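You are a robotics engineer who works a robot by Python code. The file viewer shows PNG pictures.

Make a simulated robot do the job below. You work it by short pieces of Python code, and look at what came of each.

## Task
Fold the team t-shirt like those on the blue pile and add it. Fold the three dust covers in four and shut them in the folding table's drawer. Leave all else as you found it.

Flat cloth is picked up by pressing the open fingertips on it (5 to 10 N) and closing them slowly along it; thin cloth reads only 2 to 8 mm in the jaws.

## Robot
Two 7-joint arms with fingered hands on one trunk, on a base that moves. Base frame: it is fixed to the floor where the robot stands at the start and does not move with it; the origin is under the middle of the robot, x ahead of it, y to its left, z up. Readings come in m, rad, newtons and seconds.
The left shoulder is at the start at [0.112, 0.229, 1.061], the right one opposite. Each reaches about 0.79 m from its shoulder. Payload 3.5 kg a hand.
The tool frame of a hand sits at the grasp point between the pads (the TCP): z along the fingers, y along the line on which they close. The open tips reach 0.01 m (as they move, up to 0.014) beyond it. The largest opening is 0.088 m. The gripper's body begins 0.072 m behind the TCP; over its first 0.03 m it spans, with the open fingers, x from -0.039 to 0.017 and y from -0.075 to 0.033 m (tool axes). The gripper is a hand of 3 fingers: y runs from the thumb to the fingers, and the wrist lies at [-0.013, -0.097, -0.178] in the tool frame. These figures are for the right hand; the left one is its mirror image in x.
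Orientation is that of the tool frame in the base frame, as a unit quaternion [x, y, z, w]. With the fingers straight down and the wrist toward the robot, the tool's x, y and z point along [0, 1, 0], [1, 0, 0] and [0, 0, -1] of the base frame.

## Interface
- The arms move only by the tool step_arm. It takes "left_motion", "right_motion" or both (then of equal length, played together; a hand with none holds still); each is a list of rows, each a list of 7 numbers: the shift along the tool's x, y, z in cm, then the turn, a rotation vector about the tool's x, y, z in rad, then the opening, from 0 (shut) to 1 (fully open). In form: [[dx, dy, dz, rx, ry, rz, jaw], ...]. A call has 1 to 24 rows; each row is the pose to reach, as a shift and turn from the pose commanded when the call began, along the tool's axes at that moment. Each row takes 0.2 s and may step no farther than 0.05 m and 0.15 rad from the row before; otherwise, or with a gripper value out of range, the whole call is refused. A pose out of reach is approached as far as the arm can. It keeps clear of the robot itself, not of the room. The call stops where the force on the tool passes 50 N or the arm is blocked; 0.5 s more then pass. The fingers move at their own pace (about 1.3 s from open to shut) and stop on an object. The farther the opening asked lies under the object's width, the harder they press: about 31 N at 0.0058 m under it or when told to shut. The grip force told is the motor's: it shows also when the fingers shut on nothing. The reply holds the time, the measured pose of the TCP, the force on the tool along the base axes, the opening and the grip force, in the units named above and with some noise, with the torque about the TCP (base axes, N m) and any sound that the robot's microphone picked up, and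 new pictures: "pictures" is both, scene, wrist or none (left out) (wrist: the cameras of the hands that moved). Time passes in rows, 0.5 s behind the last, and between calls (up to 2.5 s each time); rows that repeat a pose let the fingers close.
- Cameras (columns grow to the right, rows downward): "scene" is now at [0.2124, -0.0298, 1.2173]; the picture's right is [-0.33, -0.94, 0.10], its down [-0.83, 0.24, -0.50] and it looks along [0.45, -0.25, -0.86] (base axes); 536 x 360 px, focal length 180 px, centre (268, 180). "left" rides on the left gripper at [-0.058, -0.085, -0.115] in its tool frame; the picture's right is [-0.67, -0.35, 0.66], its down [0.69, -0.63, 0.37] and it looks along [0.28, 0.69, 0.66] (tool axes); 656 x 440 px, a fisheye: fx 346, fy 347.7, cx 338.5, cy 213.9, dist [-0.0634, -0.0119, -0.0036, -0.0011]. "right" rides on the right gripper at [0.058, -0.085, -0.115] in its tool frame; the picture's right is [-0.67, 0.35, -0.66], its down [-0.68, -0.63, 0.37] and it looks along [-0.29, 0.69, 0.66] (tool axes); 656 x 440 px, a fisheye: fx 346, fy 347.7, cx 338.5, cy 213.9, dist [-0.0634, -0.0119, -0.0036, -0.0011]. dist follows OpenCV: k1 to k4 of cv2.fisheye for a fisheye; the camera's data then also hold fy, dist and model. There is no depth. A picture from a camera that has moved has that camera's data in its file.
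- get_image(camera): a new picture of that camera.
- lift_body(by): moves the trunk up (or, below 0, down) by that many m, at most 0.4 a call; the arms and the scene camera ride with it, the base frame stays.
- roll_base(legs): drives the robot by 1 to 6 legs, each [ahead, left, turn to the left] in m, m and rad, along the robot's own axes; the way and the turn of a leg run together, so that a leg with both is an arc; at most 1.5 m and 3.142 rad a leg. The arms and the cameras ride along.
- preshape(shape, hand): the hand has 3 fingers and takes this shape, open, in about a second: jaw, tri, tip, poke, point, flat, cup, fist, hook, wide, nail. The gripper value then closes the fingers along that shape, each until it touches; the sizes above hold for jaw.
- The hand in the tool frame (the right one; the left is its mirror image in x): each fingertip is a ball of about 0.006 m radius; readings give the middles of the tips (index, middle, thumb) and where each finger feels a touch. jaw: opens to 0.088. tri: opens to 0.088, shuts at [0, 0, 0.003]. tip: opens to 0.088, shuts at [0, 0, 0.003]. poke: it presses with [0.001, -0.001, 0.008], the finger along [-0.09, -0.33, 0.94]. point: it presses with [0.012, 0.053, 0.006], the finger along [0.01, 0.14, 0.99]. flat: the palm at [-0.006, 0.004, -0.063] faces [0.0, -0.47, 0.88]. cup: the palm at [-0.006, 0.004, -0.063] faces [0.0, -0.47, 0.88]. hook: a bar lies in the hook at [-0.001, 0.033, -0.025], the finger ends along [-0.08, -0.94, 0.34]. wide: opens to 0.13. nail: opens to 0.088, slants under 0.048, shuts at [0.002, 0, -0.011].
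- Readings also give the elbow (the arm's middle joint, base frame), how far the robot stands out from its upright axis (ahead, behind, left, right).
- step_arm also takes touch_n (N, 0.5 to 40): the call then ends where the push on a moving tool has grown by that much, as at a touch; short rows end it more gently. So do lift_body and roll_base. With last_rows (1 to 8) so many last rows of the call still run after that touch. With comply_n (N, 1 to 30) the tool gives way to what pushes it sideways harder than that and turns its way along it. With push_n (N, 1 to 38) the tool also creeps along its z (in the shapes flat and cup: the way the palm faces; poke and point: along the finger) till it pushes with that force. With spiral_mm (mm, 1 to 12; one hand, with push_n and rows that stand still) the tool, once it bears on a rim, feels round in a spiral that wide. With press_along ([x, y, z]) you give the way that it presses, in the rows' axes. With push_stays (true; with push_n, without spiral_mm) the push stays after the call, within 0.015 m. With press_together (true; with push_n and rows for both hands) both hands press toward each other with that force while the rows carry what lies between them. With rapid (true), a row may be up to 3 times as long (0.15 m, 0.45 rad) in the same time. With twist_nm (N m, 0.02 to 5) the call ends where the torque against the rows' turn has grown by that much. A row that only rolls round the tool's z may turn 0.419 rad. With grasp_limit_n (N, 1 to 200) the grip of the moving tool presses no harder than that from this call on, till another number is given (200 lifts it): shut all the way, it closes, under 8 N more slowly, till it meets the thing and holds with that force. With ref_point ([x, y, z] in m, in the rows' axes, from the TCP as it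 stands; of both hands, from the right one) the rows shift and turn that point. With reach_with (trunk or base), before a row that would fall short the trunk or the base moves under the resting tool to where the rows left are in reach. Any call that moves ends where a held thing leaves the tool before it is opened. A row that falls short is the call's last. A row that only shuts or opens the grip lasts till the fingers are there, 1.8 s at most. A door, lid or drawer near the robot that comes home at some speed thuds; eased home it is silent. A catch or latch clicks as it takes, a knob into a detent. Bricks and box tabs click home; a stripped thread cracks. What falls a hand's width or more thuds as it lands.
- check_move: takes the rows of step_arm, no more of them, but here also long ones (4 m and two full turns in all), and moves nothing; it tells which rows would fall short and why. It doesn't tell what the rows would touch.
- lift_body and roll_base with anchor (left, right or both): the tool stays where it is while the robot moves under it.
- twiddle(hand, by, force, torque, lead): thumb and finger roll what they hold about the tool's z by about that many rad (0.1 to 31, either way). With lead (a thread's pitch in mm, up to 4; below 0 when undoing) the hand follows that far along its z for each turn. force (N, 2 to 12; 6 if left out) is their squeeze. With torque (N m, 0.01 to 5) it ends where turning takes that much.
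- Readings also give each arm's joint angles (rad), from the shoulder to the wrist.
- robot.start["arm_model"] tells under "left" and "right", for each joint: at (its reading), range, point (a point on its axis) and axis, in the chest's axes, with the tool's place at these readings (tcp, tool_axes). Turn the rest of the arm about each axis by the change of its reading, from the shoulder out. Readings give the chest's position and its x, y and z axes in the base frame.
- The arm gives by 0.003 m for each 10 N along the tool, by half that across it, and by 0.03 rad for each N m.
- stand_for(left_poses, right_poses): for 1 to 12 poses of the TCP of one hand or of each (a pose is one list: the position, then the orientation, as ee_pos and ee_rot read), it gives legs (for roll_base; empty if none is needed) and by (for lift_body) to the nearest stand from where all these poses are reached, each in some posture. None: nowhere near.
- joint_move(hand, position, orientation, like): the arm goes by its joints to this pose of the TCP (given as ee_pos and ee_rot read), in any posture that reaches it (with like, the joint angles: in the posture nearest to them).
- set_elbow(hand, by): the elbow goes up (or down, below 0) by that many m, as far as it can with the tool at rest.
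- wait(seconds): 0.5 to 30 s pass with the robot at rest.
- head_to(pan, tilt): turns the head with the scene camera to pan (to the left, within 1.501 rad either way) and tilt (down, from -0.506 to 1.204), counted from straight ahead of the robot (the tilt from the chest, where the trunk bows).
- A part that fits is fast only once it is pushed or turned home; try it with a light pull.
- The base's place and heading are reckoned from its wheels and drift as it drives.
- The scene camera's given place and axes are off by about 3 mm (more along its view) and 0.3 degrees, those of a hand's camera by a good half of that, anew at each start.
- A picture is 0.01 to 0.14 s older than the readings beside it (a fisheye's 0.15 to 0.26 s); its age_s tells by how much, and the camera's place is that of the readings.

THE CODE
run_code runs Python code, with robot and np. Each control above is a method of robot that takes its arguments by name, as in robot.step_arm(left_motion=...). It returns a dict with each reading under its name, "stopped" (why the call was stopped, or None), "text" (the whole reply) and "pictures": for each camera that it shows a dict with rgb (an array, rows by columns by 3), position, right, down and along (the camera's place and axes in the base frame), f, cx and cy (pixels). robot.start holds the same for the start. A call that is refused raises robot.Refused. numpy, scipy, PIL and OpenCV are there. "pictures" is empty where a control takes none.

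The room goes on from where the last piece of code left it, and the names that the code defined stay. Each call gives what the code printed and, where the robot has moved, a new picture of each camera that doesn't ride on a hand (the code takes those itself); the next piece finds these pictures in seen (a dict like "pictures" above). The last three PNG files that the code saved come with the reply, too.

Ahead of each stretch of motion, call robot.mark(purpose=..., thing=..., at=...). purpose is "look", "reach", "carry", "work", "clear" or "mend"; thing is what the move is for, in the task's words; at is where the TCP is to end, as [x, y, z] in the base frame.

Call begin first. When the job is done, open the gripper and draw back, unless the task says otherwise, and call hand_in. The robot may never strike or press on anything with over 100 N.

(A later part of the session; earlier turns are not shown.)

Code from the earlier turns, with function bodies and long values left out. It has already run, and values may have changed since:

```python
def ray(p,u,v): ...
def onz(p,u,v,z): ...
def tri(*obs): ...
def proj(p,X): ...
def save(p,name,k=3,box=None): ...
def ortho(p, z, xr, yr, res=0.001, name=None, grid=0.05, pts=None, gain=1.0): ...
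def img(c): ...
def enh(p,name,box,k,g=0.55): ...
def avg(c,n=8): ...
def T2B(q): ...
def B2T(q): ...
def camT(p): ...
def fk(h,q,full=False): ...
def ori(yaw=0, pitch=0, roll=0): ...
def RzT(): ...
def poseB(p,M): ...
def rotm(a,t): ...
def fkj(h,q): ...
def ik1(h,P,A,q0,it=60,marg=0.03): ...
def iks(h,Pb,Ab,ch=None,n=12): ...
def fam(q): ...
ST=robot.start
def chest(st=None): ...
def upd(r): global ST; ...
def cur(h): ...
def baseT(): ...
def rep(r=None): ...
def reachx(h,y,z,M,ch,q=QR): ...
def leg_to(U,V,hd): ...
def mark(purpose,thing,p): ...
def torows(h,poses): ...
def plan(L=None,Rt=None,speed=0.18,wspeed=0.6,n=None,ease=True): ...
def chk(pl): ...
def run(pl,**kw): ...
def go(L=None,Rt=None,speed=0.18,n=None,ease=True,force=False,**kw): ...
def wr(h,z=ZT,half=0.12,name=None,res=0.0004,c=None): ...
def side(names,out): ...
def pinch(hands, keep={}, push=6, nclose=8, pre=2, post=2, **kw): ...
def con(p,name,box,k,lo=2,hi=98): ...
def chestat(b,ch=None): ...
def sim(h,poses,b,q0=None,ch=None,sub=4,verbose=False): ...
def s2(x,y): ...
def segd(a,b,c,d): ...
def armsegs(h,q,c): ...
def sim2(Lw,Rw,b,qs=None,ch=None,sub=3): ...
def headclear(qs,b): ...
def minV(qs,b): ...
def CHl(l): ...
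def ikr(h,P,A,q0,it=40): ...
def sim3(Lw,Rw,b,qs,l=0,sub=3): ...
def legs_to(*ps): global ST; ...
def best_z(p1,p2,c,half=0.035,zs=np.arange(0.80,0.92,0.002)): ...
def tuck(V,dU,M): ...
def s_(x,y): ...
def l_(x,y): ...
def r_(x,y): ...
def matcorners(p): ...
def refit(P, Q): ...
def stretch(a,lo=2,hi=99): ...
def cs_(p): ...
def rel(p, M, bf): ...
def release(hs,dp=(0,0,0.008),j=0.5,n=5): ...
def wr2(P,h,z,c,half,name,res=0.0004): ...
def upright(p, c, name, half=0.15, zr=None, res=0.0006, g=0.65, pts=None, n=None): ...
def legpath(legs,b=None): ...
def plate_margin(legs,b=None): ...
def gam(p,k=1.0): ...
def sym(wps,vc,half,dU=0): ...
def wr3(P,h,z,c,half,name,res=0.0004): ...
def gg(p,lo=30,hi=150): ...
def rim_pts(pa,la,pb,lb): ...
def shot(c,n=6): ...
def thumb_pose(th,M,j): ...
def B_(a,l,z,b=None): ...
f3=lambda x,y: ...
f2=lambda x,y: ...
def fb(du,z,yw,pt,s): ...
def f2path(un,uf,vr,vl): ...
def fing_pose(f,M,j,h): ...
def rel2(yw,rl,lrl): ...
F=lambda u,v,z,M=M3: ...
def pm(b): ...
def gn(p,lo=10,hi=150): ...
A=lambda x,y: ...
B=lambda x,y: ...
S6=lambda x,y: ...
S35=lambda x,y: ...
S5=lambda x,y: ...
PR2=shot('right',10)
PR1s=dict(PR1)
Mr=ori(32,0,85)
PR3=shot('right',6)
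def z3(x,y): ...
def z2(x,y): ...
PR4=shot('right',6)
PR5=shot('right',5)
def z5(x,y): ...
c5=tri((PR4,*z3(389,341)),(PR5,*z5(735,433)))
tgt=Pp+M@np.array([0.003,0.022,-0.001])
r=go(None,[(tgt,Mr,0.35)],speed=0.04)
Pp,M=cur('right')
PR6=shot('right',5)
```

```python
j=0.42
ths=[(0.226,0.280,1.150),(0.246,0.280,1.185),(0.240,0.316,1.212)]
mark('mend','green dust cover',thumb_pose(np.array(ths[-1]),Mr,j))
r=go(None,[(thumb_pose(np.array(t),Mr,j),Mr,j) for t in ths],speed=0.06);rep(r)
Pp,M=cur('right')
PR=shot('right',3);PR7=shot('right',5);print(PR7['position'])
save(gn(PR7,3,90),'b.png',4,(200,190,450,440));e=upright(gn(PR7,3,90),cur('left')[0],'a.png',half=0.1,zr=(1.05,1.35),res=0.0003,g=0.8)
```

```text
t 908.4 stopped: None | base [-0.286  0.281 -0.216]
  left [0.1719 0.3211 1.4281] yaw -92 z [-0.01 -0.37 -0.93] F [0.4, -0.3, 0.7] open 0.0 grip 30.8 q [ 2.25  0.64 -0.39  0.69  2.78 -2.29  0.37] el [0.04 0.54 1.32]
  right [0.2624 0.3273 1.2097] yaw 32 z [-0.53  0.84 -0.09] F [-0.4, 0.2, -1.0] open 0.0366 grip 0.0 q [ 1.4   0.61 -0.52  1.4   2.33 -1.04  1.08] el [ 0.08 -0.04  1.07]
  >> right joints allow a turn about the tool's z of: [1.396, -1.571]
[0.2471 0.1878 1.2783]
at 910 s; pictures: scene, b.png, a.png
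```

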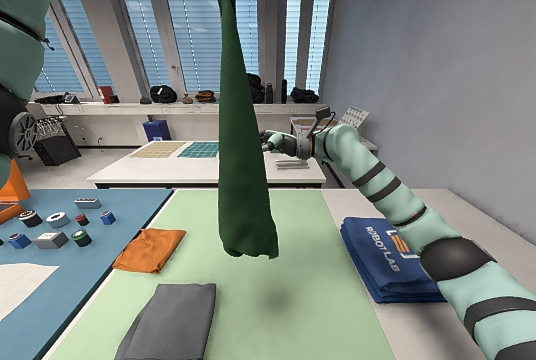

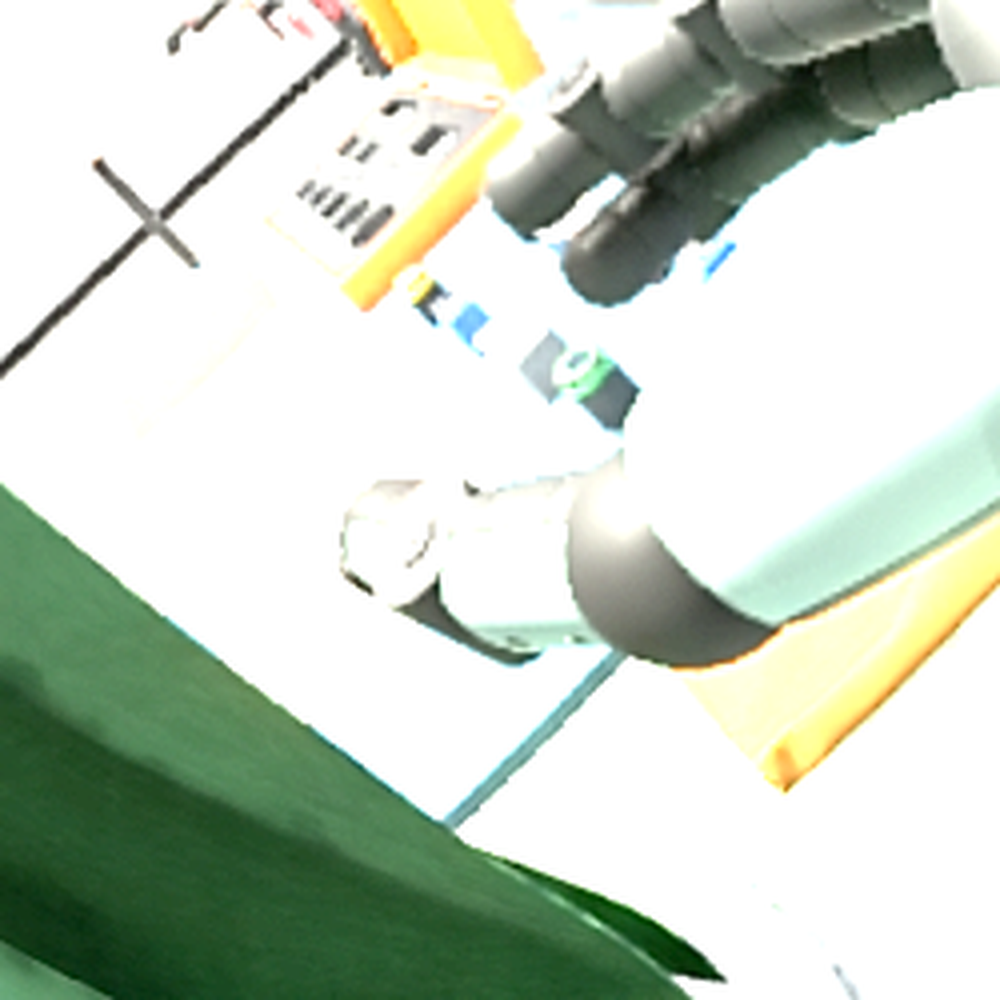

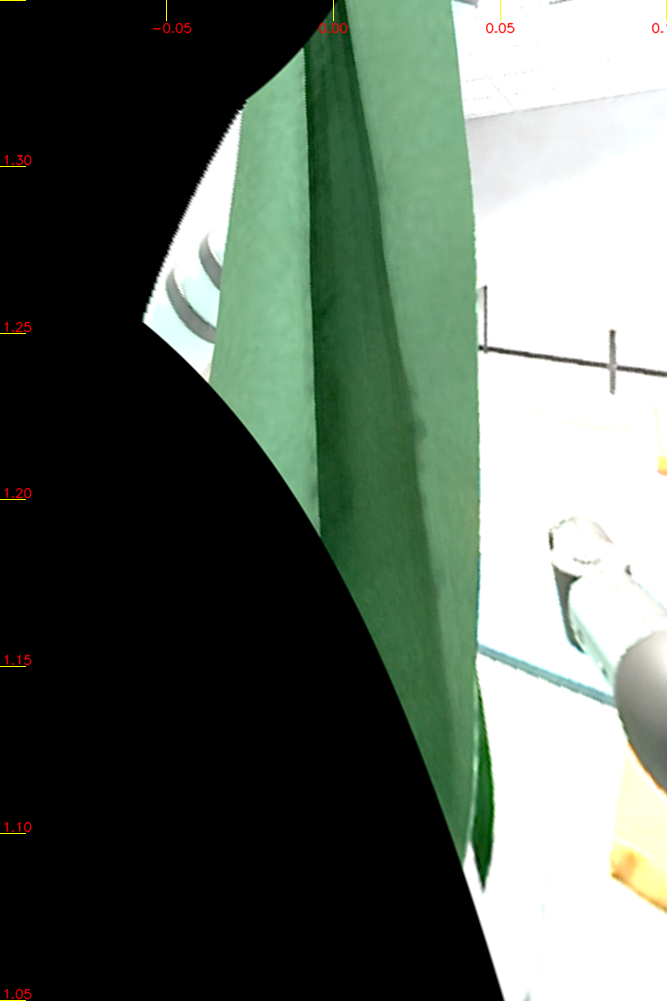

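```python
def z7(x,y): return (200+x/4,190+y/4)
print(tri((PR7,*z7(725,981)),(PR2,237.3,321.0)),tri((PR7,*z7(725,981)),(PR2,237.3,321.0),(PR1s,328,389.4)))
for p in [(725,981),(690,945),(640,908),(560,875),(470,845),(400,790),(180,625),(0,485)]:
    o,d=ray(PR7,*z7(*p));print(p,np.round(np.degrees(np.arctan2(d[1],d[0])),1),[np.round(o+d*(V-o[1])/d[1],3).tolist() for V in (0.285,0.30,0.315)])
print(np.round(rim_pts(PR7,[z7(*p) for p in [(0,485),(180,625),(400,790),(560,890),(680,990)]],PR3,[z3(*p) for p in [(0,-80),(65,0),(150,95),(245,190),(330,275),(420,350),(480,420),(535,478)]]),3))
```

```text
(array([0.2179, 0.3067, 1.1279]), [0.0013, 0.0013]) (array([0.2188, 0.3048, 1.1274]), [0.0022, 0.0022, 0.0033])
(725, 981) 103.2 [[0.224, 0.285, 1.156], [0.221, 0.3, 1.137], [0.217, 0.315, 1.118]]
(690, 945) 102.2 [[0.226, 0.285, 1.165], [0.223, 0.3, 1.147], [0.22, 0.315, 1.13]]
(640, 908) 101.8 [[0.227, 0.285, 1.175], [0.224, 0.3, 1.159], [0.221, 0.315, 1.143]]
(560, 875) 102.6 [[0.225, 0.285, 1.187], [0.222, 0.3, 1.172], [0.219, 0.315, 1.158]]
(470, 845) 103.8 [[0.223, 0.285, 1.197], [0.219, 0.3, 1.185], [0.216, 0.315, 1.172]]
(400, 790) 103.4 [[0.224, 0.285, 1.208], [0.22, 0.3, 1.197], [0.217, 0.315, 1.186]]
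(180, 625) 103.3 [[0.224, 0.285, 1.234], [0.221, 0.3, 1.227], [0.217, 0.315, 1.22]]
(0, 485) 103.7 [[0.223, 0.285, 1.252], [0.22, 0.3, 1.248], [0.216, 0.315, 1.243]]
[[0.214 0.359 1.225]
 [0.22  0.317 1.217]
 [0.222 0.293 1.202]
 [0.222 0.293 1.177]
 [0.222 0.28  1.167]]
at 910 s; pictures: none, as the robot has not moved
```

```python
ths=[(0.203,0.313,1.215)]
mark('reach','green dust cover',thumb_pose(np.array([0.203,0.324,1.15]),Mr,j))
r=go(None,[(thumb_pose(np.array(t),Mr,j),Mr,j) for t in ths],speed=0.05);rep(r)
Pp,M=cur('right')
for t in ST['right_fingertips']: print(np.round(Pp+M@np.array(t),3))
PR=shot('right',1);PR8=shot('right',5);print(PR8['position'])
save(gn(PR8,3,90),'b.png',4,(200,190,450,440))
```

```text
t 910.8 stopped: None | base [-0.286  0.281 -0.216]
  left [0.1717 0.3209 1.4282] yaw -92 z [-0.01 -0.37 -0.93] F [-0.1, 0.9, -0.5] open 0.0 grip 31.5 q [ 2.25  0.64 -0.39  0.69  2.78 -2.29  0.37] el [0.04 0.54 1.32]
  right [0.2237 0.3251 1.217 ] yaw 32 z [-0.53  0.85 -0.09] F [0.5, 0.3, 0.3] open 0.0366 grip 0.1 q [ 1.36  0.69 -0.53  1.6   2.26 -0.94  1.19] el [ 0.07 -0.07  1.07]
  >> right joints allow a turn about the tool's z of: [1.396, -1.745]
[0.243 0.341 1.222]
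[0.243 0.34  1.207]
[0.202 0.314 1.216]
[0.2094 0.1858 1.2839]
at 911 s; pictures: scene, b.png
```

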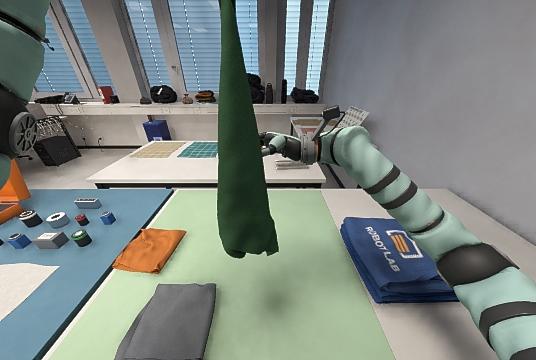

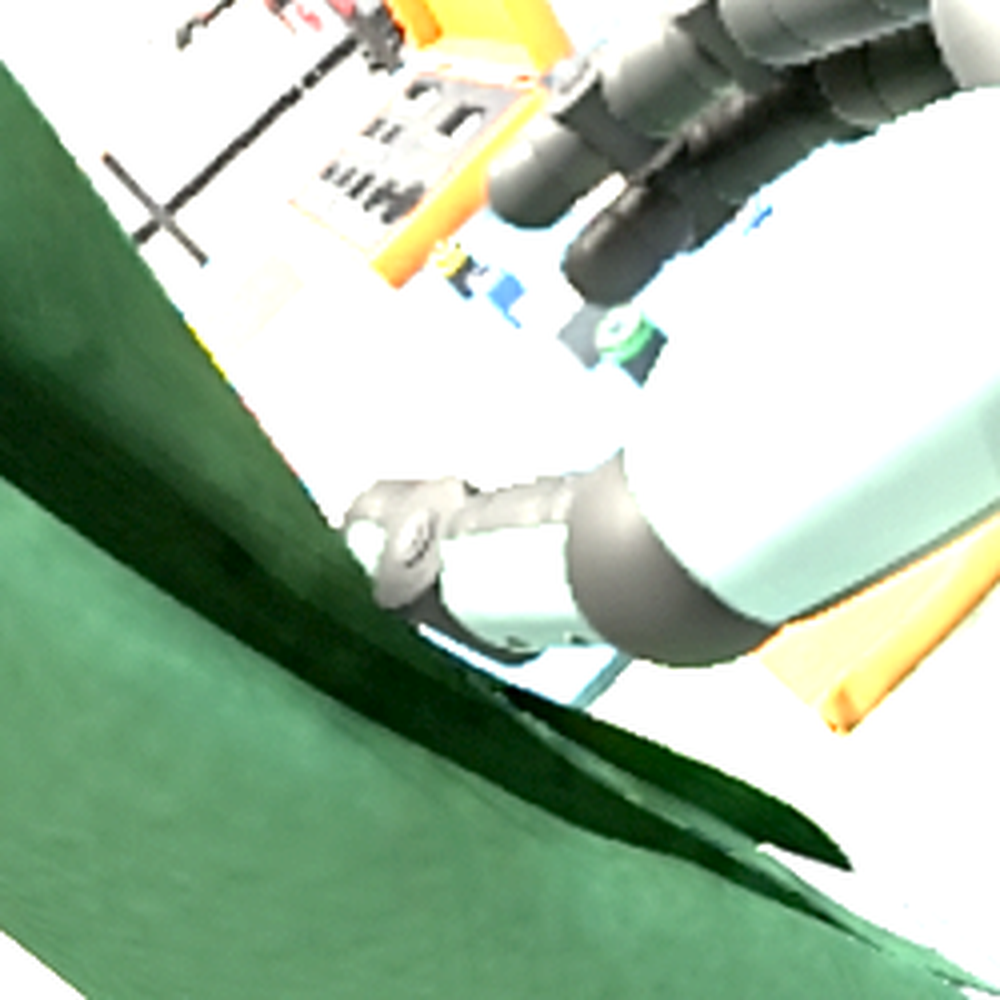

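```python
for p in [(853,868),(800,815),(700,765),(600,720),(520,692),(765,843)]:
    o,d=ray(PR8,*z7(*p));print(p,np.round(np.degrees(np.arctan2(d[1],d[0])),1),[np.round(o+d*(V-o[1])/d[1],3).tolist() for V in (0.30,0.315,0.33,0.345)])
for z in (1.2,1.18,1.16,1.148):
    u,v=proj(PR8,[0.202,0.32,z]);print(z,(u-200)*4,(v-190)*4)
```

```text
(853, 868) 92.1 [[0.205, 0.3, 1.137], [0.205, 0.315, 1.118], [0.204, 0.33, 1.099], [0.204, 0.345, 1.079]]
(800, 815) 91.4 [[0.207, 0.3, 1.153], [0.206, 0.315, 1.136], [0.206, 0.33, 1.119], [0.206, 0.345, 1.102]]
(700, 765) 92.6 [[0.204, 0.3, 1.173], [0.203, 0.315, 1.158], [0.203, 0.33, 1.143], [0.202, 0.345, 1.129]]
(600, 720) 94.1 [[0.201, 0.3, 1.188], [0.2, 0.315, 1.176], [0.199, 0.33, 1.163], [0.198, 0.345, 1.151]]
(520, 692) 95.5 [[0.198, 0.3, 1.199], [0.197, 0.315, 1.188], [0.195, 0.33, 1.177], [0.194, 0.345, 1.165]]
(765, 843) 94.1 [[0.201, 0.3, 1.154], [0.2, 0.315, 1.138], [0.199, 0.33, 1.121], [0.198, 0.345, 1.104]]
1.2 464.72233111295714 587.135405564954
1.18 571.3452145061742 675.6544817806785
1.16 664.6078051572206 749.3241394300017
1.148 714.5188862130633 787.30889098022
at 911 s; pictures: none, as the robot has not moved
```

```python
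ths=[(0.202,0.304,1.19),(0.199,0.301,1.158)]
r=go(None,[(thumb_pose(np.array(t),Mr,j),Mr,j) for t in ths],speed=0.045);rep(r)
Pp,M=cur('right')
for t in ST['right_fingertips']: print(np.round(Pp+M@np.array(t),3))
PR=shot('right',1);PR9=shot('right',5);print(PR9['position'])
save(gn(PR9,3,90),'b.png',4,(200,190,450,440))
```

```text
t 913.1 stopped: None | base [-0.286  0.281 -0.216]
  left [0.1719 0.3208 1.4281] yaw -92 z [-0.01 -0.37 -0.93] F [-0.6, -0.1, 0.1] open 0.0 grip 30.9 q [ 2.25  0.64 -0.39  0.69  2.78 -2.29  0.37] el [0.04 0.54 1.32]
  right [0.2218 0.3111 1.157 ] yaw 32 z [-0.53  0.84 -0.09] F [-0.3, -0.3, 0.9] open 0.0366 grip 0.0 q [ 1.2   0.68 -0.51  1.65  2.25 -0.94  1.09] el [ 0.06 -0.07  1.03]
  >> right joints allow a turn about the tool's z of: [1.571, -1.745]
[0.241 0.327 1.162]
[0.241 0.326 1.147]
[0.2   0.3   1.156]
[0.2085 0.1713 1.2252]
at 913 s; pictures: scene, b.png
```

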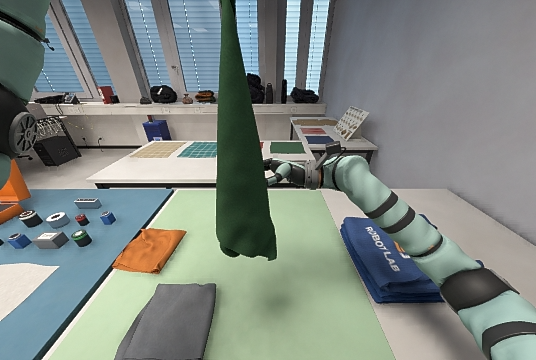

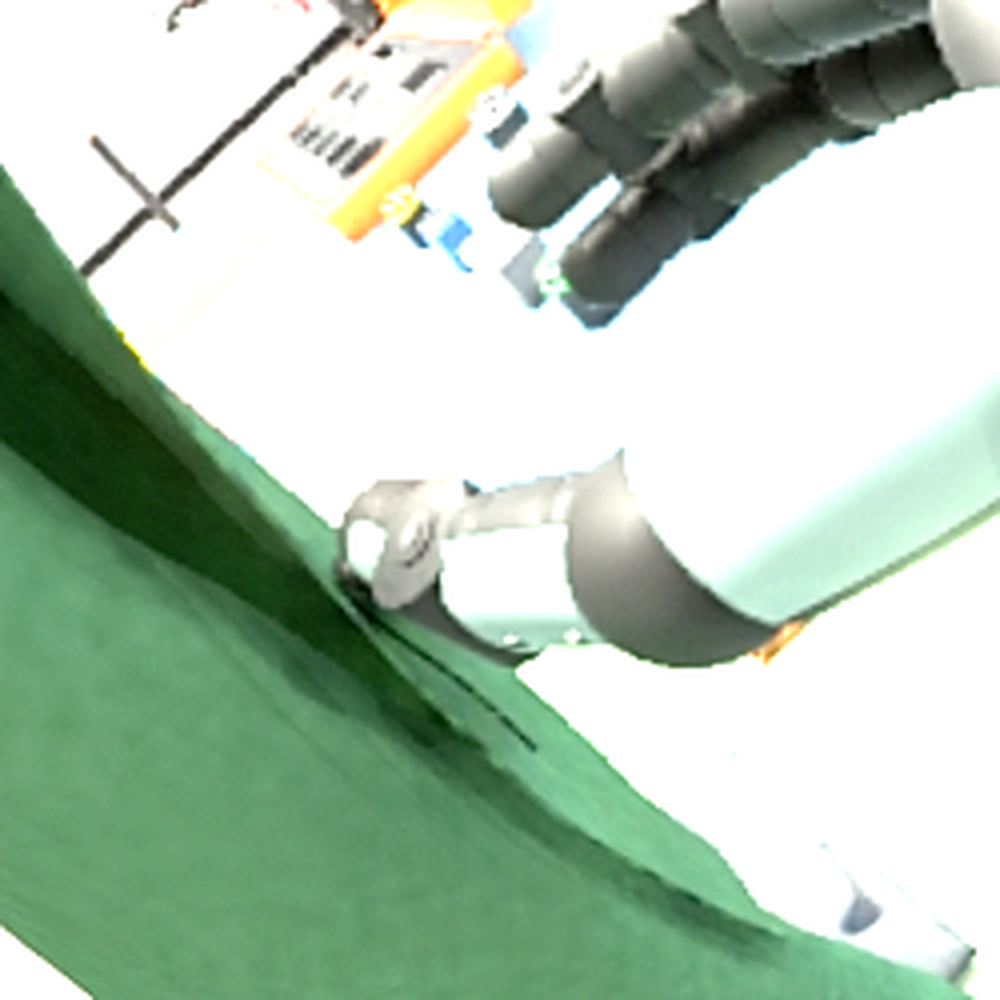

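```python
Mr=ori(18,0,85);j=0.36
th=np.array([0.226,0.275,1.15])
pre=np.array([0.228,0.243,1.122])
mark('mend','green dust cover',pre)
r=go(None,[(thumb_pose(th,ori(28,0,85),0.4),ori(28,0,85),0.4),(np.array([0.244,0.252,1.135]),ori(22,0,85),j),(pre,Mr,j)],speed=0.06);rep(r)
Pp,M=cur('right')
for t in ST['right_fingertips']: print(np.round(Pp+M@np.array(t),3))
PR=shot('right',4);PR10=shot('right',5);print(PR10['position'])
save(gn(PR10,3,90),'b.png',4,(180,150,430,400))
for X in [(0.2196,0.273,1.1058),(0.2185,0.305,1.128)]:
    u,v=proj(PR10,X);print((u-180)*4,(v-150)*4)
```

```text
t 915.7 stopped: None | base [-0.286  0.281 -0.216]
  left [0.172  0.3204 1.428 ] yaw -92 z [-0.01 -0.37 -0.93] F [-0.3, -0.2, -0.6] open 0.0 grip 31.3 q [ 2.25  0.64 -0.39  0.69  2.78 -2.29  0.37] el [0.04 0.54 1.32]
  right [0.2297 0.2407 1.1238] yaw 18 z [-0.3   0.95 -0.08] F [0.7, 0.3, 0.3] open 0.0327 grip 0.1 q [ 0.99  0.9  -0.46  1.88  2.04 -0.72  1.19] el [ 0.   -0.15  1.01]
  >> right joints allow a turn about the tool's z of: [1.745, -1.745]
[0.25  0.251 1.129]
[0.249 0.249 1.114]
[0.207 0.236 1.124]
[0.1833 0.1112 1.1919]
487.0832012481103 641.4763541347577
281.6987866050972 523.7050250102786
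at 917 s; pictures: scene, b.png
```

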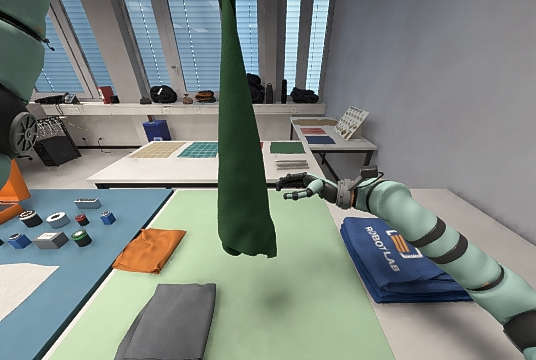

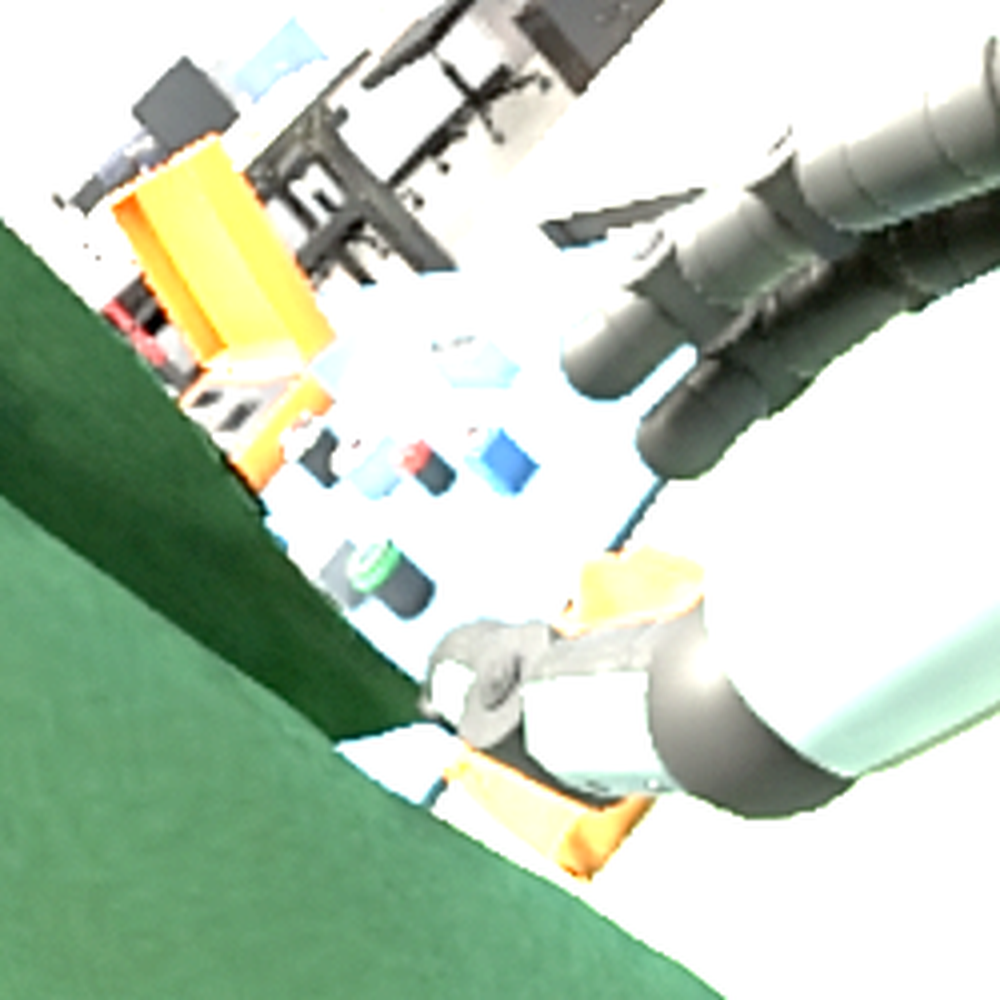

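```python
PR10=shot('right',10)
def z10(x,y): return (180+x/4,150+y/4)
for nm,p in [('outer corner',(262,512)),('outer edge',(225,455)),('inner edge',(262,522)),('inner edge',(340,610)),('inner edge',(420,685)),('inner corner?',(445,728)),('bottom',(335,742)),('inner edge up',(180,405)),('inner edge up',(0,220))]:
    o,d=ray(PR10,*z10(*p));print(nm,p,np.round(np.degrees(np.arctan2(d[1],d[0])),1),[np.round(o+d*(V-o[1])/d[1],3).tolist() for V in (0.27,0.285,0.30,0.315)])
save(gn(PR10,3,70),'b.png',9,(200,235,310,350))
```

```text
outer corner (262, 512) 79.9 [[0.212, 0.27, 1.142], [0.214, 0.285, 1.138], [0.217, 0.3, 1.133], [0.22, 0.315, 1.128]]
outer edge (225, 455) 79.2 [[0.213, 0.27, 1.151], [0.216, 0.285, 1.147], [0.219, 0.3, 1.143], [0.222, 0.315, 1.139]]
inner edge (262, 522) 80.2 [[0.211, 0.27, 1.142], [0.213, 0.285, 1.137], [0.216, 0.3, 1.132], [0.218, 0.315, 1.127]]
inner edge (340, 610) 80.8 [[0.209, 0.27, 1.127], [0.211, 0.285, 1.12], [0.214, 0.3, 1.114], [0.216, 0.315, 1.108]]
inner edge (420, 685) 81.0 [[0.209, 0.27, 1.111], [0.211, 0.285, 1.104], [0.213, 0.3, 1.096], [0.216, 0.315, 1.089]]
inner corner? (445, 728) 81.8 [[0.206, 0.27, 1.105], [0.208, 0.285, 1.097], [0.211, 0.3, 1.088], [0.213, 0.315, 1.08]]
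bottom (335, 742) 85.6 [[0.195, 0.27, 1.116], [0.197, 0.285, 1.109], [0.198, 0.3, 1.102], [0.199, 0.315, 1.095]]
inner edge up (180, 405) 79.1 [[0.214, 0.27, 1.159], [0.217, 0.285, 1.156], [0.22, 0.3, 1.152], [0.223, 0.315, 1.149]]
inner edge up (0, 220) 79.1 [[0.214, 0.27, 1.189], [0.217, 0.285, 1.189], [0.22, 0.3, 1.189], [0.222, 0.315, 1.189]]
at 917 s; pictures: b.png
```

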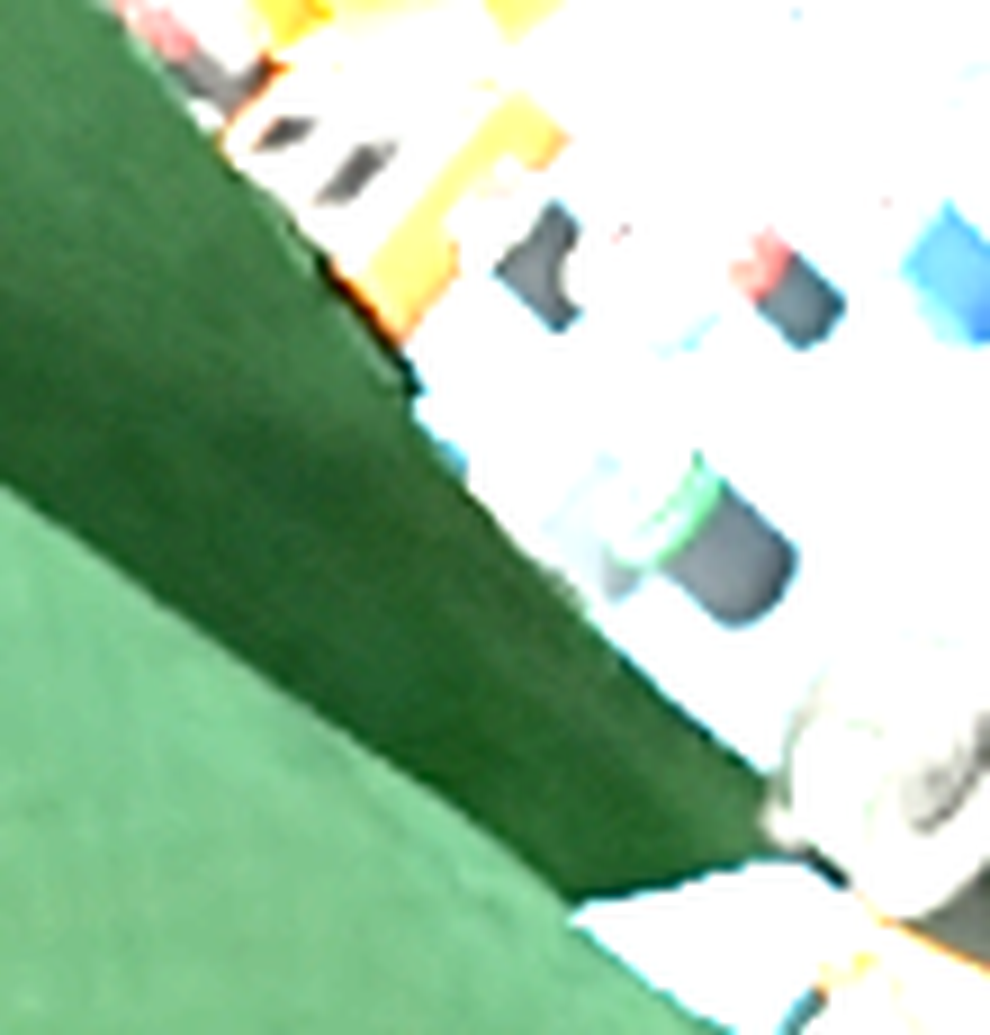

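```python
Mr=ori(16,0,85);j=0.28
ths=[(0.2005,0.258,1.119),(0.2005,0.288,1.118)]
mark('reach','green dust cover',thumb_pose(np.array(ths[-1]),Mr,j))
r=go(None,[(thumb_pose(np.array(t),Mr,j),Mr,j) for t in ths],speed=0.04);rep(r)
Pp,M=cur('right')
for t in ST['right_fingertips']: print(np.round(Pp+M@np.array(t),3))
PR=shot('right',1);PR11=shot('right',5);print(PR11['position'])
save(gn(PR11,3,90),'b.png',4,(180,150,430,400))
for t in [(0,0,0.003)]:
    u,v=proj(PR11,Pp+M@np.array(t));print((u-180)*4,(v-150)*4)
```

```text
t 918.9 stopped: None | base [-0.286  0.281 -0.216]
  left [0.1719 0.3205 1.4281] yaw -92 z [-0.01 -0.37 -0.93] F [0.2, 0.3, -0.2] open 0.0 grip 31.0 q [ 2.25  0.64 -0.39  0.69  2.78 -2.29  0.37] el [0.04 0.54 1.32]
  right [0.2184 0.2923 1.1152] yaw 16 z [-0.28  0.96 -0.1 ] F [0.0, -0.1, 0.5] open 0.0241 grip 0.0 q [ 1.08  0.87 -0.62  1.94  1.71 -0.55  1.42] el [ 0.02 -0.13  1.02]
  >> right joints allow a turn about the tool's z of: [1.745, -1.92]
[0.234 0.3   1.119]
[0.236 0.299 1.106]
[0.199 0.29  1.114]
[0.1667 0.1624 1.1844]
554.5859589820511 521.471773962541
at 920 s; pictures: scene, b.png
```

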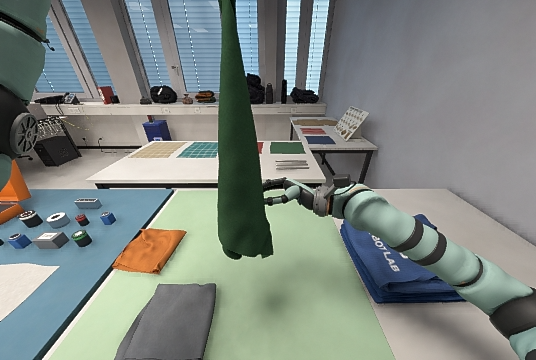

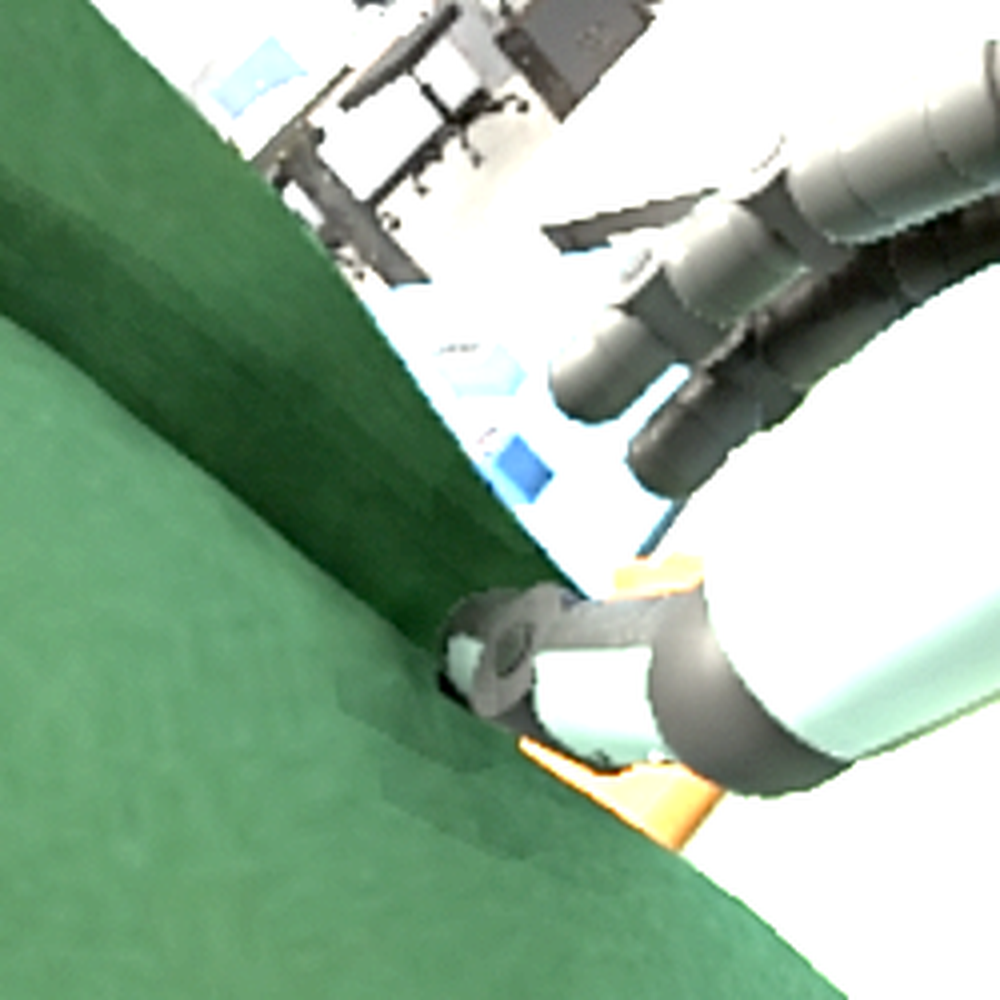

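```python
for nm,p in [('edge',(400,360)),('edge',(470,460)),('edge',(530,530)),('edge',(590,598)),('band',(440,665))]:
    o,d=ray(PR11,*z10(*p));ot=M.T@(o-Pp);dt=M.T@d
    print(nm,p,[np.round(ot+dt*(y-ot[1])/dt[1],3).tolist() for y in (-0.018,-0.012,-0.006,0.0)])
print(np.round(rim_pts(PR11,[z10(*p) for p in [(200,115),(310,235),(400,360),(470,460),(530,530),(590,598)]],PR10,[z10(*p) for p in [(0,220),(180,405),(262,522),(340,610),(420,685),(470,735)]]),3))
```

```text
edge (400, 360) [[0.033, -0.018, -0.024], [0.031, -0.012, -0.016], [0.029, -0.006, -0.008], [0.026, 0.0, 0.0]]
edge (470, 460) [[0.022, -0.018, -0.02], [0.018, -0.012, -0.012], [0.015, -0.006, -0.003], [0.012, 0.0, 0.005]]
edge (530, 530) [[0.012, -0.018, -0.018], [0.008, -0.012, -0.01], [0.004, -0.006, -0.001], [0.0, 0.0, 0.008]]
edge (590, 598) [[0.002, -0.018, -0.016], [-0.002, -0.012, -0.008], [-0.007, -0.006, 0.001], [-0.012, 0.0, 0.01]]
band (440, 665) [[-0.001, -0.018, 0.014], [-0.006, -0.012, 0.026], [-0.011, -0.006, 0.037], [-0.017, 0.0, 0.049]]
[[0.219 0.294 1.175]
 [0.218 0.292 1.159]
 [0.216 0.291 1.143]
 [0.214 0.29  1.13 ]
 [0.212 0.288 1.12 ]
 [0.212 0.289 1.109]]
at 920 s; pictures: none, as the robot has not moved
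```

```python
tgt=Pp+M@np.array([0.003,0.009,0.007])
r=go(None,[(Pp+M@np.array([0.002,0.008,0.001]),Mr,j),(tgt,Mr,j)],speed=0.03);rep(r)
Pp,M=cur('right')
PR=shot('right',1);PR12=shot('right',5);print(PR12['position'])
save(gn(PR12,3,90),'b.png',4,(180,150,430,400))
```

```text
t 921.2 stopped: None | base [-0.286  0.281 -0.216]
  left [0.1718 0.3207 1.4281] yaw -92 z [-0.01 -0.37 -0.93] F [0.1, -1.2, 0.0] open 0.0 grip 31.4 q [ 2.25  0.64 -0.39  0.69  2.78 -2.29  0.37] el [0.04 0.54 1.32]
  right [0.2248 0.3008 1.1185] yaw 16 z [-0.27  0.96 -0.08] F [-0.7, 0.5, -0.1] open 0.0241 grip 0.0 q [ 1.1   0.84 -0.64  1.91  1.68 -0.55  1.45] el [ 0.03 -0.12  1.02]
  >> right joints allow a turn about the tool's z of: [1.745, -2.094]
[0.1746 0.1716 1.1856]
at 923 s; pictures: scene, b.png
```

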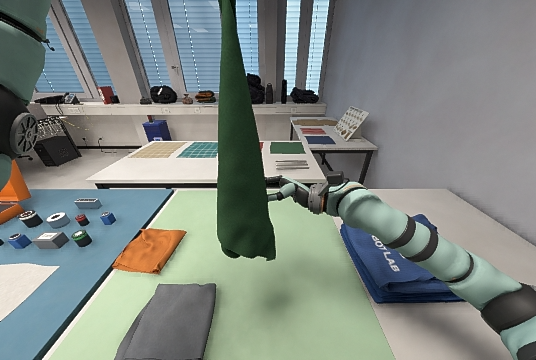

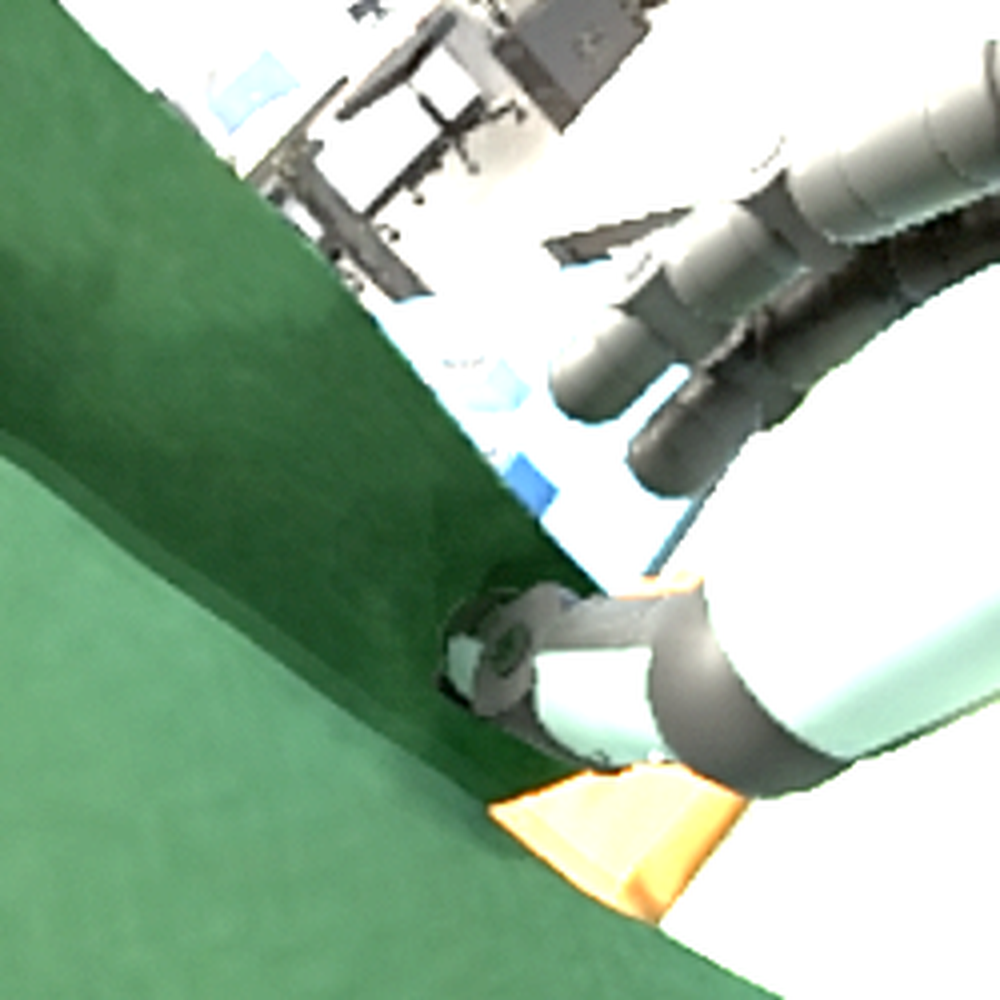

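```python
th=Pp+M@np.array(ST['right_fingertips'][2])
th=th+M@np.array([0,0.002,0.001])
pl={'right':[(thumb_pose(th,Mr,jj),Mr,jj) for jj in (0.22,0.16,0.10,0.05,0.0,0.0,0.0)]}
mark('reach','green dust cover',pl['right'][-1][0])
r=run(pl);rep(r)
Pp,M=cur('right')
tgt=Pp+np.array([0.015,-0.06,0.02])
mark('carry','green dust cover',tgt)
r=go(None,[(tgt,ori(14,0,80),0)],speed=0.08);rep(r)
PR=shot('right',1);PR13=shot('right',4);PS=shot('scene',3)
save(gn(PR13,3,100),'b.png',1.8);save(gn(PS,5,120),'a.png',4,(180,0,400,280))
```

```text
t 924.8 stopped: None | base [-0.286  0.281 -0.216]
  left [0.1718 0.3206 1.4281] yaw -92 z [-0.01 -0.37 -0.93] F [0.8, -0.2, -0.5] open 0.0 grip 30.8 q [ 2.25  0.64 -0.39  0.69  2.78 -2.29  0.37] el [0.04 0.54 1.32]
  right [0.2153 0.3006 1.1187] yaw 16 z [-0.27  0.96 -0.08] F [-0.4, -0.4, 0.6] open 0.0001 grip 31.1 q [ 1.09  0.86 -0.64  1.96  1.62 -0.53  1.51] el [ 0.03 -0.13  1.02]
  >> right joints allow a turn about the tool's z of: [1.745, -2.094]
t 927.8 stopped: None | base [-0.286  0.281 -0.216]
  left [0.1719 0.3203 1.4281] yaw -92 z [-0.01 -0.37 -0.93] F [-0.4, 0.3, -0.1] open 0.0 grip 31.3 q [ 2.25  0.64 -0.39  0.69  2.78 -2.29  0.37] el [0.04 0.54 1.32]
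  right [0.229  0.2394 1.1361] yaw 14 z [-0.24  0.95 -0.18] F [0.0, 0.3, 0.3] open 0.0001 grip 31.4 q [ 1.08  1.   -0.54  1.93  1.91 -0.66  1.34] el [ 0.01 -0.16  1.05]
  >> right joints allow a turn about the tool's z of: [1.745, -1.92]
at 931 s; pictures: scene, b.png, a.png
```

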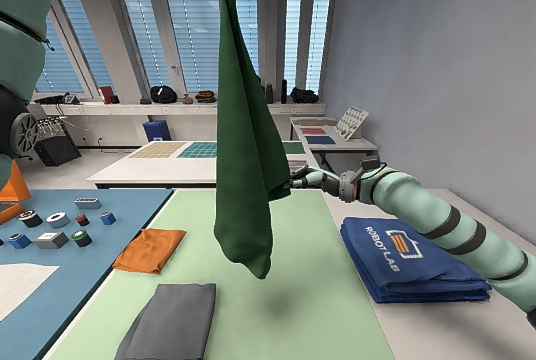

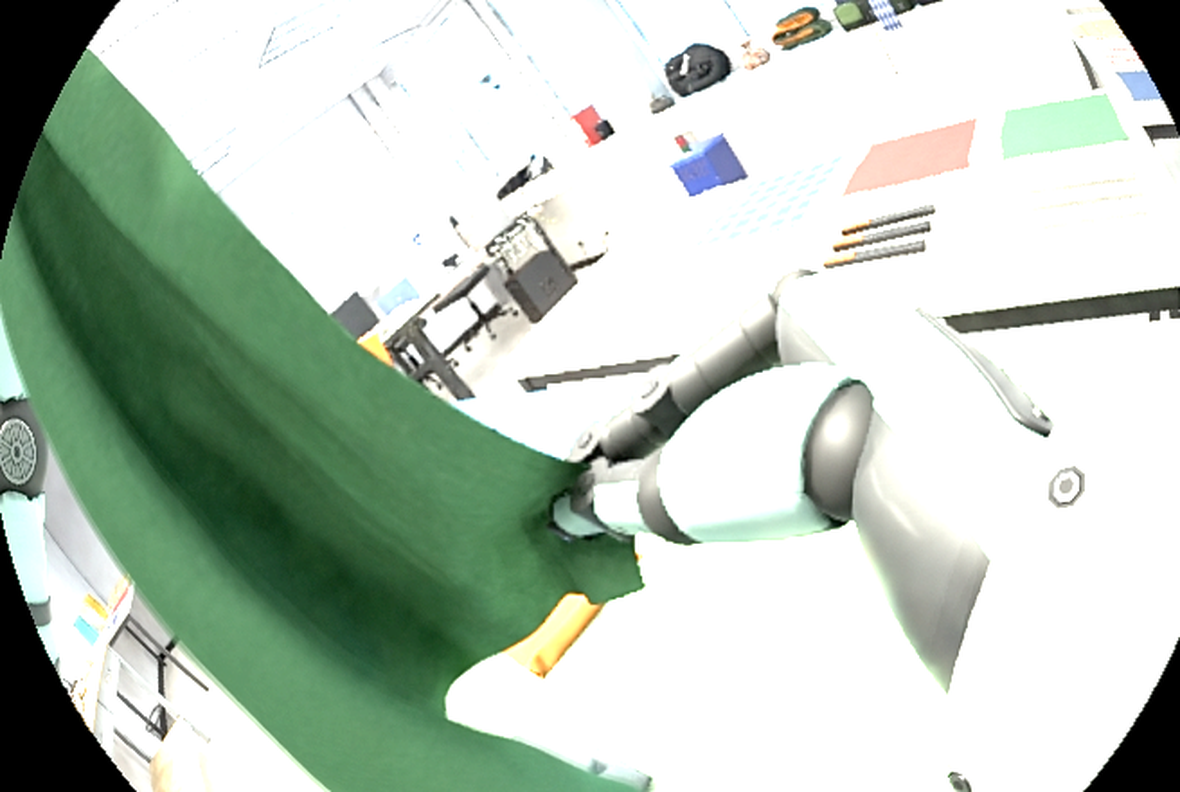

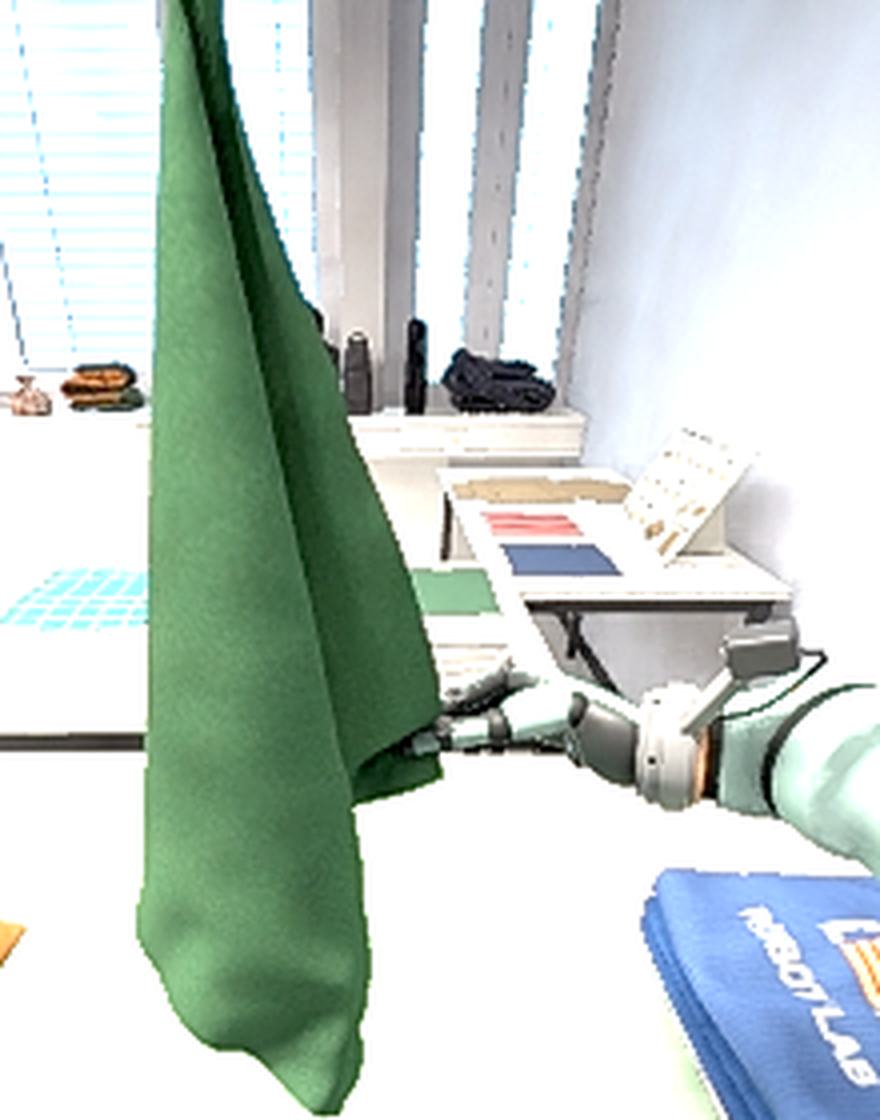

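```python
q0={h:np.array(ST[h+'_joint angles']) for h in('left','right')};b=baseT()
print(ST['chest_position'] if 'chest_position' in ST else [k for k in ST if 'chest' in k])
def symA(wps,vc,half):
    L=[([u,vc+half,z],ori(yl,pl_),0) for u,z,yl,pl_,yr,pr_ in wps];Rr=[([u,vc-half,z],ori(yr,pr_),0) for u,z,yl,pl_,yr,pr_ in wps];return L,Rr
for l in (0.063,0.02,-0.022):
  for u in (0.45,0.48,0.50):
    for yl,pt in [(-45,35),(-60,35),(-45,45)]:
        L,Rr=symA([(0.28,1.2,-70,25,20,25),(u,1.15,yl,pt,20,pt)],0.27,0.148)
        s,_=sim3([cur('left')]+[w[:2] for w in L],[cur('right')]+[w[:2] for w in Rr],b,q0,l,sub=3)
        c=chestat(b,CHl(l));es=[]
        for h,w in(('left',L),('right',Rr)):
            _,e,_p=ikr(h,c['A'].T@(np.array(w[-1][0])-c['p']),c['A'].T@w[-1][1],_[h] if isinstance(_,dict) else q0[h],it=60) if False else (None,None,None)
        print(l,u,yl,pt,s)
```

```text
['chest position', 'chest axes']
0.063 0.45 -45 35 {'err': 0.0, 'clear': 0.185, 'el': 1.05, 'head': 0.173, 'minV': -0.23}
0.063 0.45 -60 35 {'err': 0.003, 'clear': 0.185, 'el': 1.05, 'head': 0.173, 'minV': -0.23}
0.063 0.45 -45 45 {'err': 0.0, 'clear': 0.185, 'el': 1.05, 'head': 0.173, 'minV': -0.23}
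0.063 0.48 -45 35 {'err': 0.0, 'clear': 0.185, 'el': 1.05, 'head': 0.173, 'minV': -0.23}
0.063 0.48 -60 35 {'err': 0.041, 'clear': 0.185, 'el': 1.05, 'head': 0.173, 'minV': -0.23}
0.063 0.48 -45 45 {'err': 0.0, 'clear': 0.185, 'el': 1.05, 'head': 0.173, 'minV': -0.23}
0.063 0.5 -45 35 {'err': 0.013, 'clear': 0.185, 'el': 1.05, 'head': 0.173, 'minV': -0.23}
0.063 0.5 -60 35 {'err': 0.06, 'clear': 0.185, 'el': 1.05, 'head': 0.173, 'minV': -0.23}
0.063 0.5 -45 45 {'err': 0.0, 'clear': 0.185, 'el': 1.05, 'head': 0.173, 'minV': -0.23}
0.02 0.45 -45 35 {'err': 0.014, 'clear': 0.185, 'el': 1.03, 'head': 0.127, 'minV': -0.24}
0.02 0.45 -60 35 {'err': 0.014, 'clear': 0.185, 'el': 1.03, 'head': 0.127, 'minV': -0.24}
0.02 0.45 -45 45 {'err': 0.014, 'clear': 0.185, 'el': 1.03, 'head': 0.127, 'minV': -0.24}
0.02 0.48 -45 35 {'err': 0.014, 'clear': 0.185, 'el': 1.03, 'head': 0.127, 'minV': -0.24}
0.02 0.48 -60 35 {'err': 0.025, 'clear': 0.185, 'el': 1.03, 'head': 0.127, 'minV': -0.24}
0.02 0.48 -45 45 {'err': 0.014, 'clear': 0.185, 'el': 1.03, 'head': 0.127, 'minV': -0.24}
0.02 0.5 -45 35 {'err': 0.014, 'clear': 0.185, 'el': 1.03, 'head': 0.127, 'minV': -0.24}
0.02 0.5 -60 35 {'err': 0.043, 'clear': 0.185, 'el': 1.03, 'head': 0.127, 'minV': -0.24}
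0.02 0.5 -45 45 {'err': 0.014, 'clear': 0.185, 'el': 1.03, 'head': 0.127, 'minV': -0.24}
-0.022 0.45 -45 35 {'err': 0.073, 'clear': 0.193, 'el': 1.01, 'head': 0.13, 'minV': -0.23}
-0.022 0.45 -60 35 {'err': 0.073, 'clear': 0.193, 'el': 1.01, 'head': 0.13, 'minV': -0.23}
-0.022 0.45 -45 45 {'err': 0.073, 'clear': 0.193, 'el': 1.01, 'head': 0.13, 'minV': -0.23}
-0.022 0.48 -45 35 {'err': 0.073, 'clear': 0.193, 'el': 1.01, 'head': 0.13, 'minV': -0.23}
-0.022 0.48 -60 35 {'err': 0.073, 'clear': 0.193, 'el': 1.01, 'head': 0.13, 'minV': -0.23}
-0.022 0.48 -45 45 {'err': 0.073, 'clear': 0.193, 'el': 1.01, 'head': 0.13, 'minV': -0.23}
-0.022 0.5 -45 35 {'err': 0.073, 'clear': 0.193, 'el': 1.01, 'head': 0.13, 'minV': -0.23}
-0.022 0.5 -60 35 {'err': 0.073, 'clear': 0.193, 'el': 1.01, 'head': 0.13, 'minV': -0.23}
-0.022 0.5 -45 45 {'err': 0.073, 'clear': 0.193, 'el': 1.01, 'head': 0.13, 'minV': -0.23}
at 931 s; pictures: none, as the robot has not moved
```

```python
vc=0.27;half=0.1475
Lw=[([0.20,0.365,1.395],ori(-85,24),0),([0.25,0.405,1.31],ori(-75,26),0),([0.30,vc+half,1.21],ori(-62,28),0)]
Rw=[([0.245,0.185,1.175],ori(14,8,58),0),([0.272,0.135,1.20],ori(16,18,28),0),([0.30,vc-half,1.21],ori(18,28,0),0)]
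pl=plan(Lw,Rw,speed=0.14);print(chk(pl));print(np.round([np.linalg.norm(a[0]-b_[0]) for a,b_ in zip(pl['left'],pl['right'])],3))
mark('work','green dust cover',Rw[-1][0])
r=run(pl);rep(r)
PS=shot('scene',3);PR=shot('right',2);PL=shot('left',2)
save(gn(PS,5,130),'a.png',2);save(gn(PR,3,110),'b.png',1.4);save(gn(PL,3,110),'c.png',1.4)
```

```text
every row is in reach
[0.304 0.296 0.29  0.288 0.287 0.288 0.29  0.292 0.292 0.292 0.293 0.294 0.295 0.295]
t 934.4 stopped: None | base [-0.286  0.281 -0.216]
  left [0.2999 0.4172 1.2111] yaw -62 z [ 0.22 -0.41 -0.88] F [-0.6, -0.6, -0.1] open 0.0 grip 30.8 q [ 1.39  0.77 -0.09  1.46  2.07 -1.78  0.29] el [0.07 0.65 1.1 ]
  right [0.2997 0.1233 1.2117] yaw 18 z [ 0.45  0.14 -0.88] F [0.1, 0.2, -0.8] open 0.0001 grip 31.2 q [ 1.65  1.22 -0.77  1.88  1.52 -1.41  1.21] el [ 0.01 -0.16  1.19]
  >> left joints allow a turn about the tool's z of: [1.047, -2.618]
  >> right joints allow a turn about the tool's z of: [1.396, -1.92]
at 935 s; pictures: scene, a.png, b.png, c.png
```

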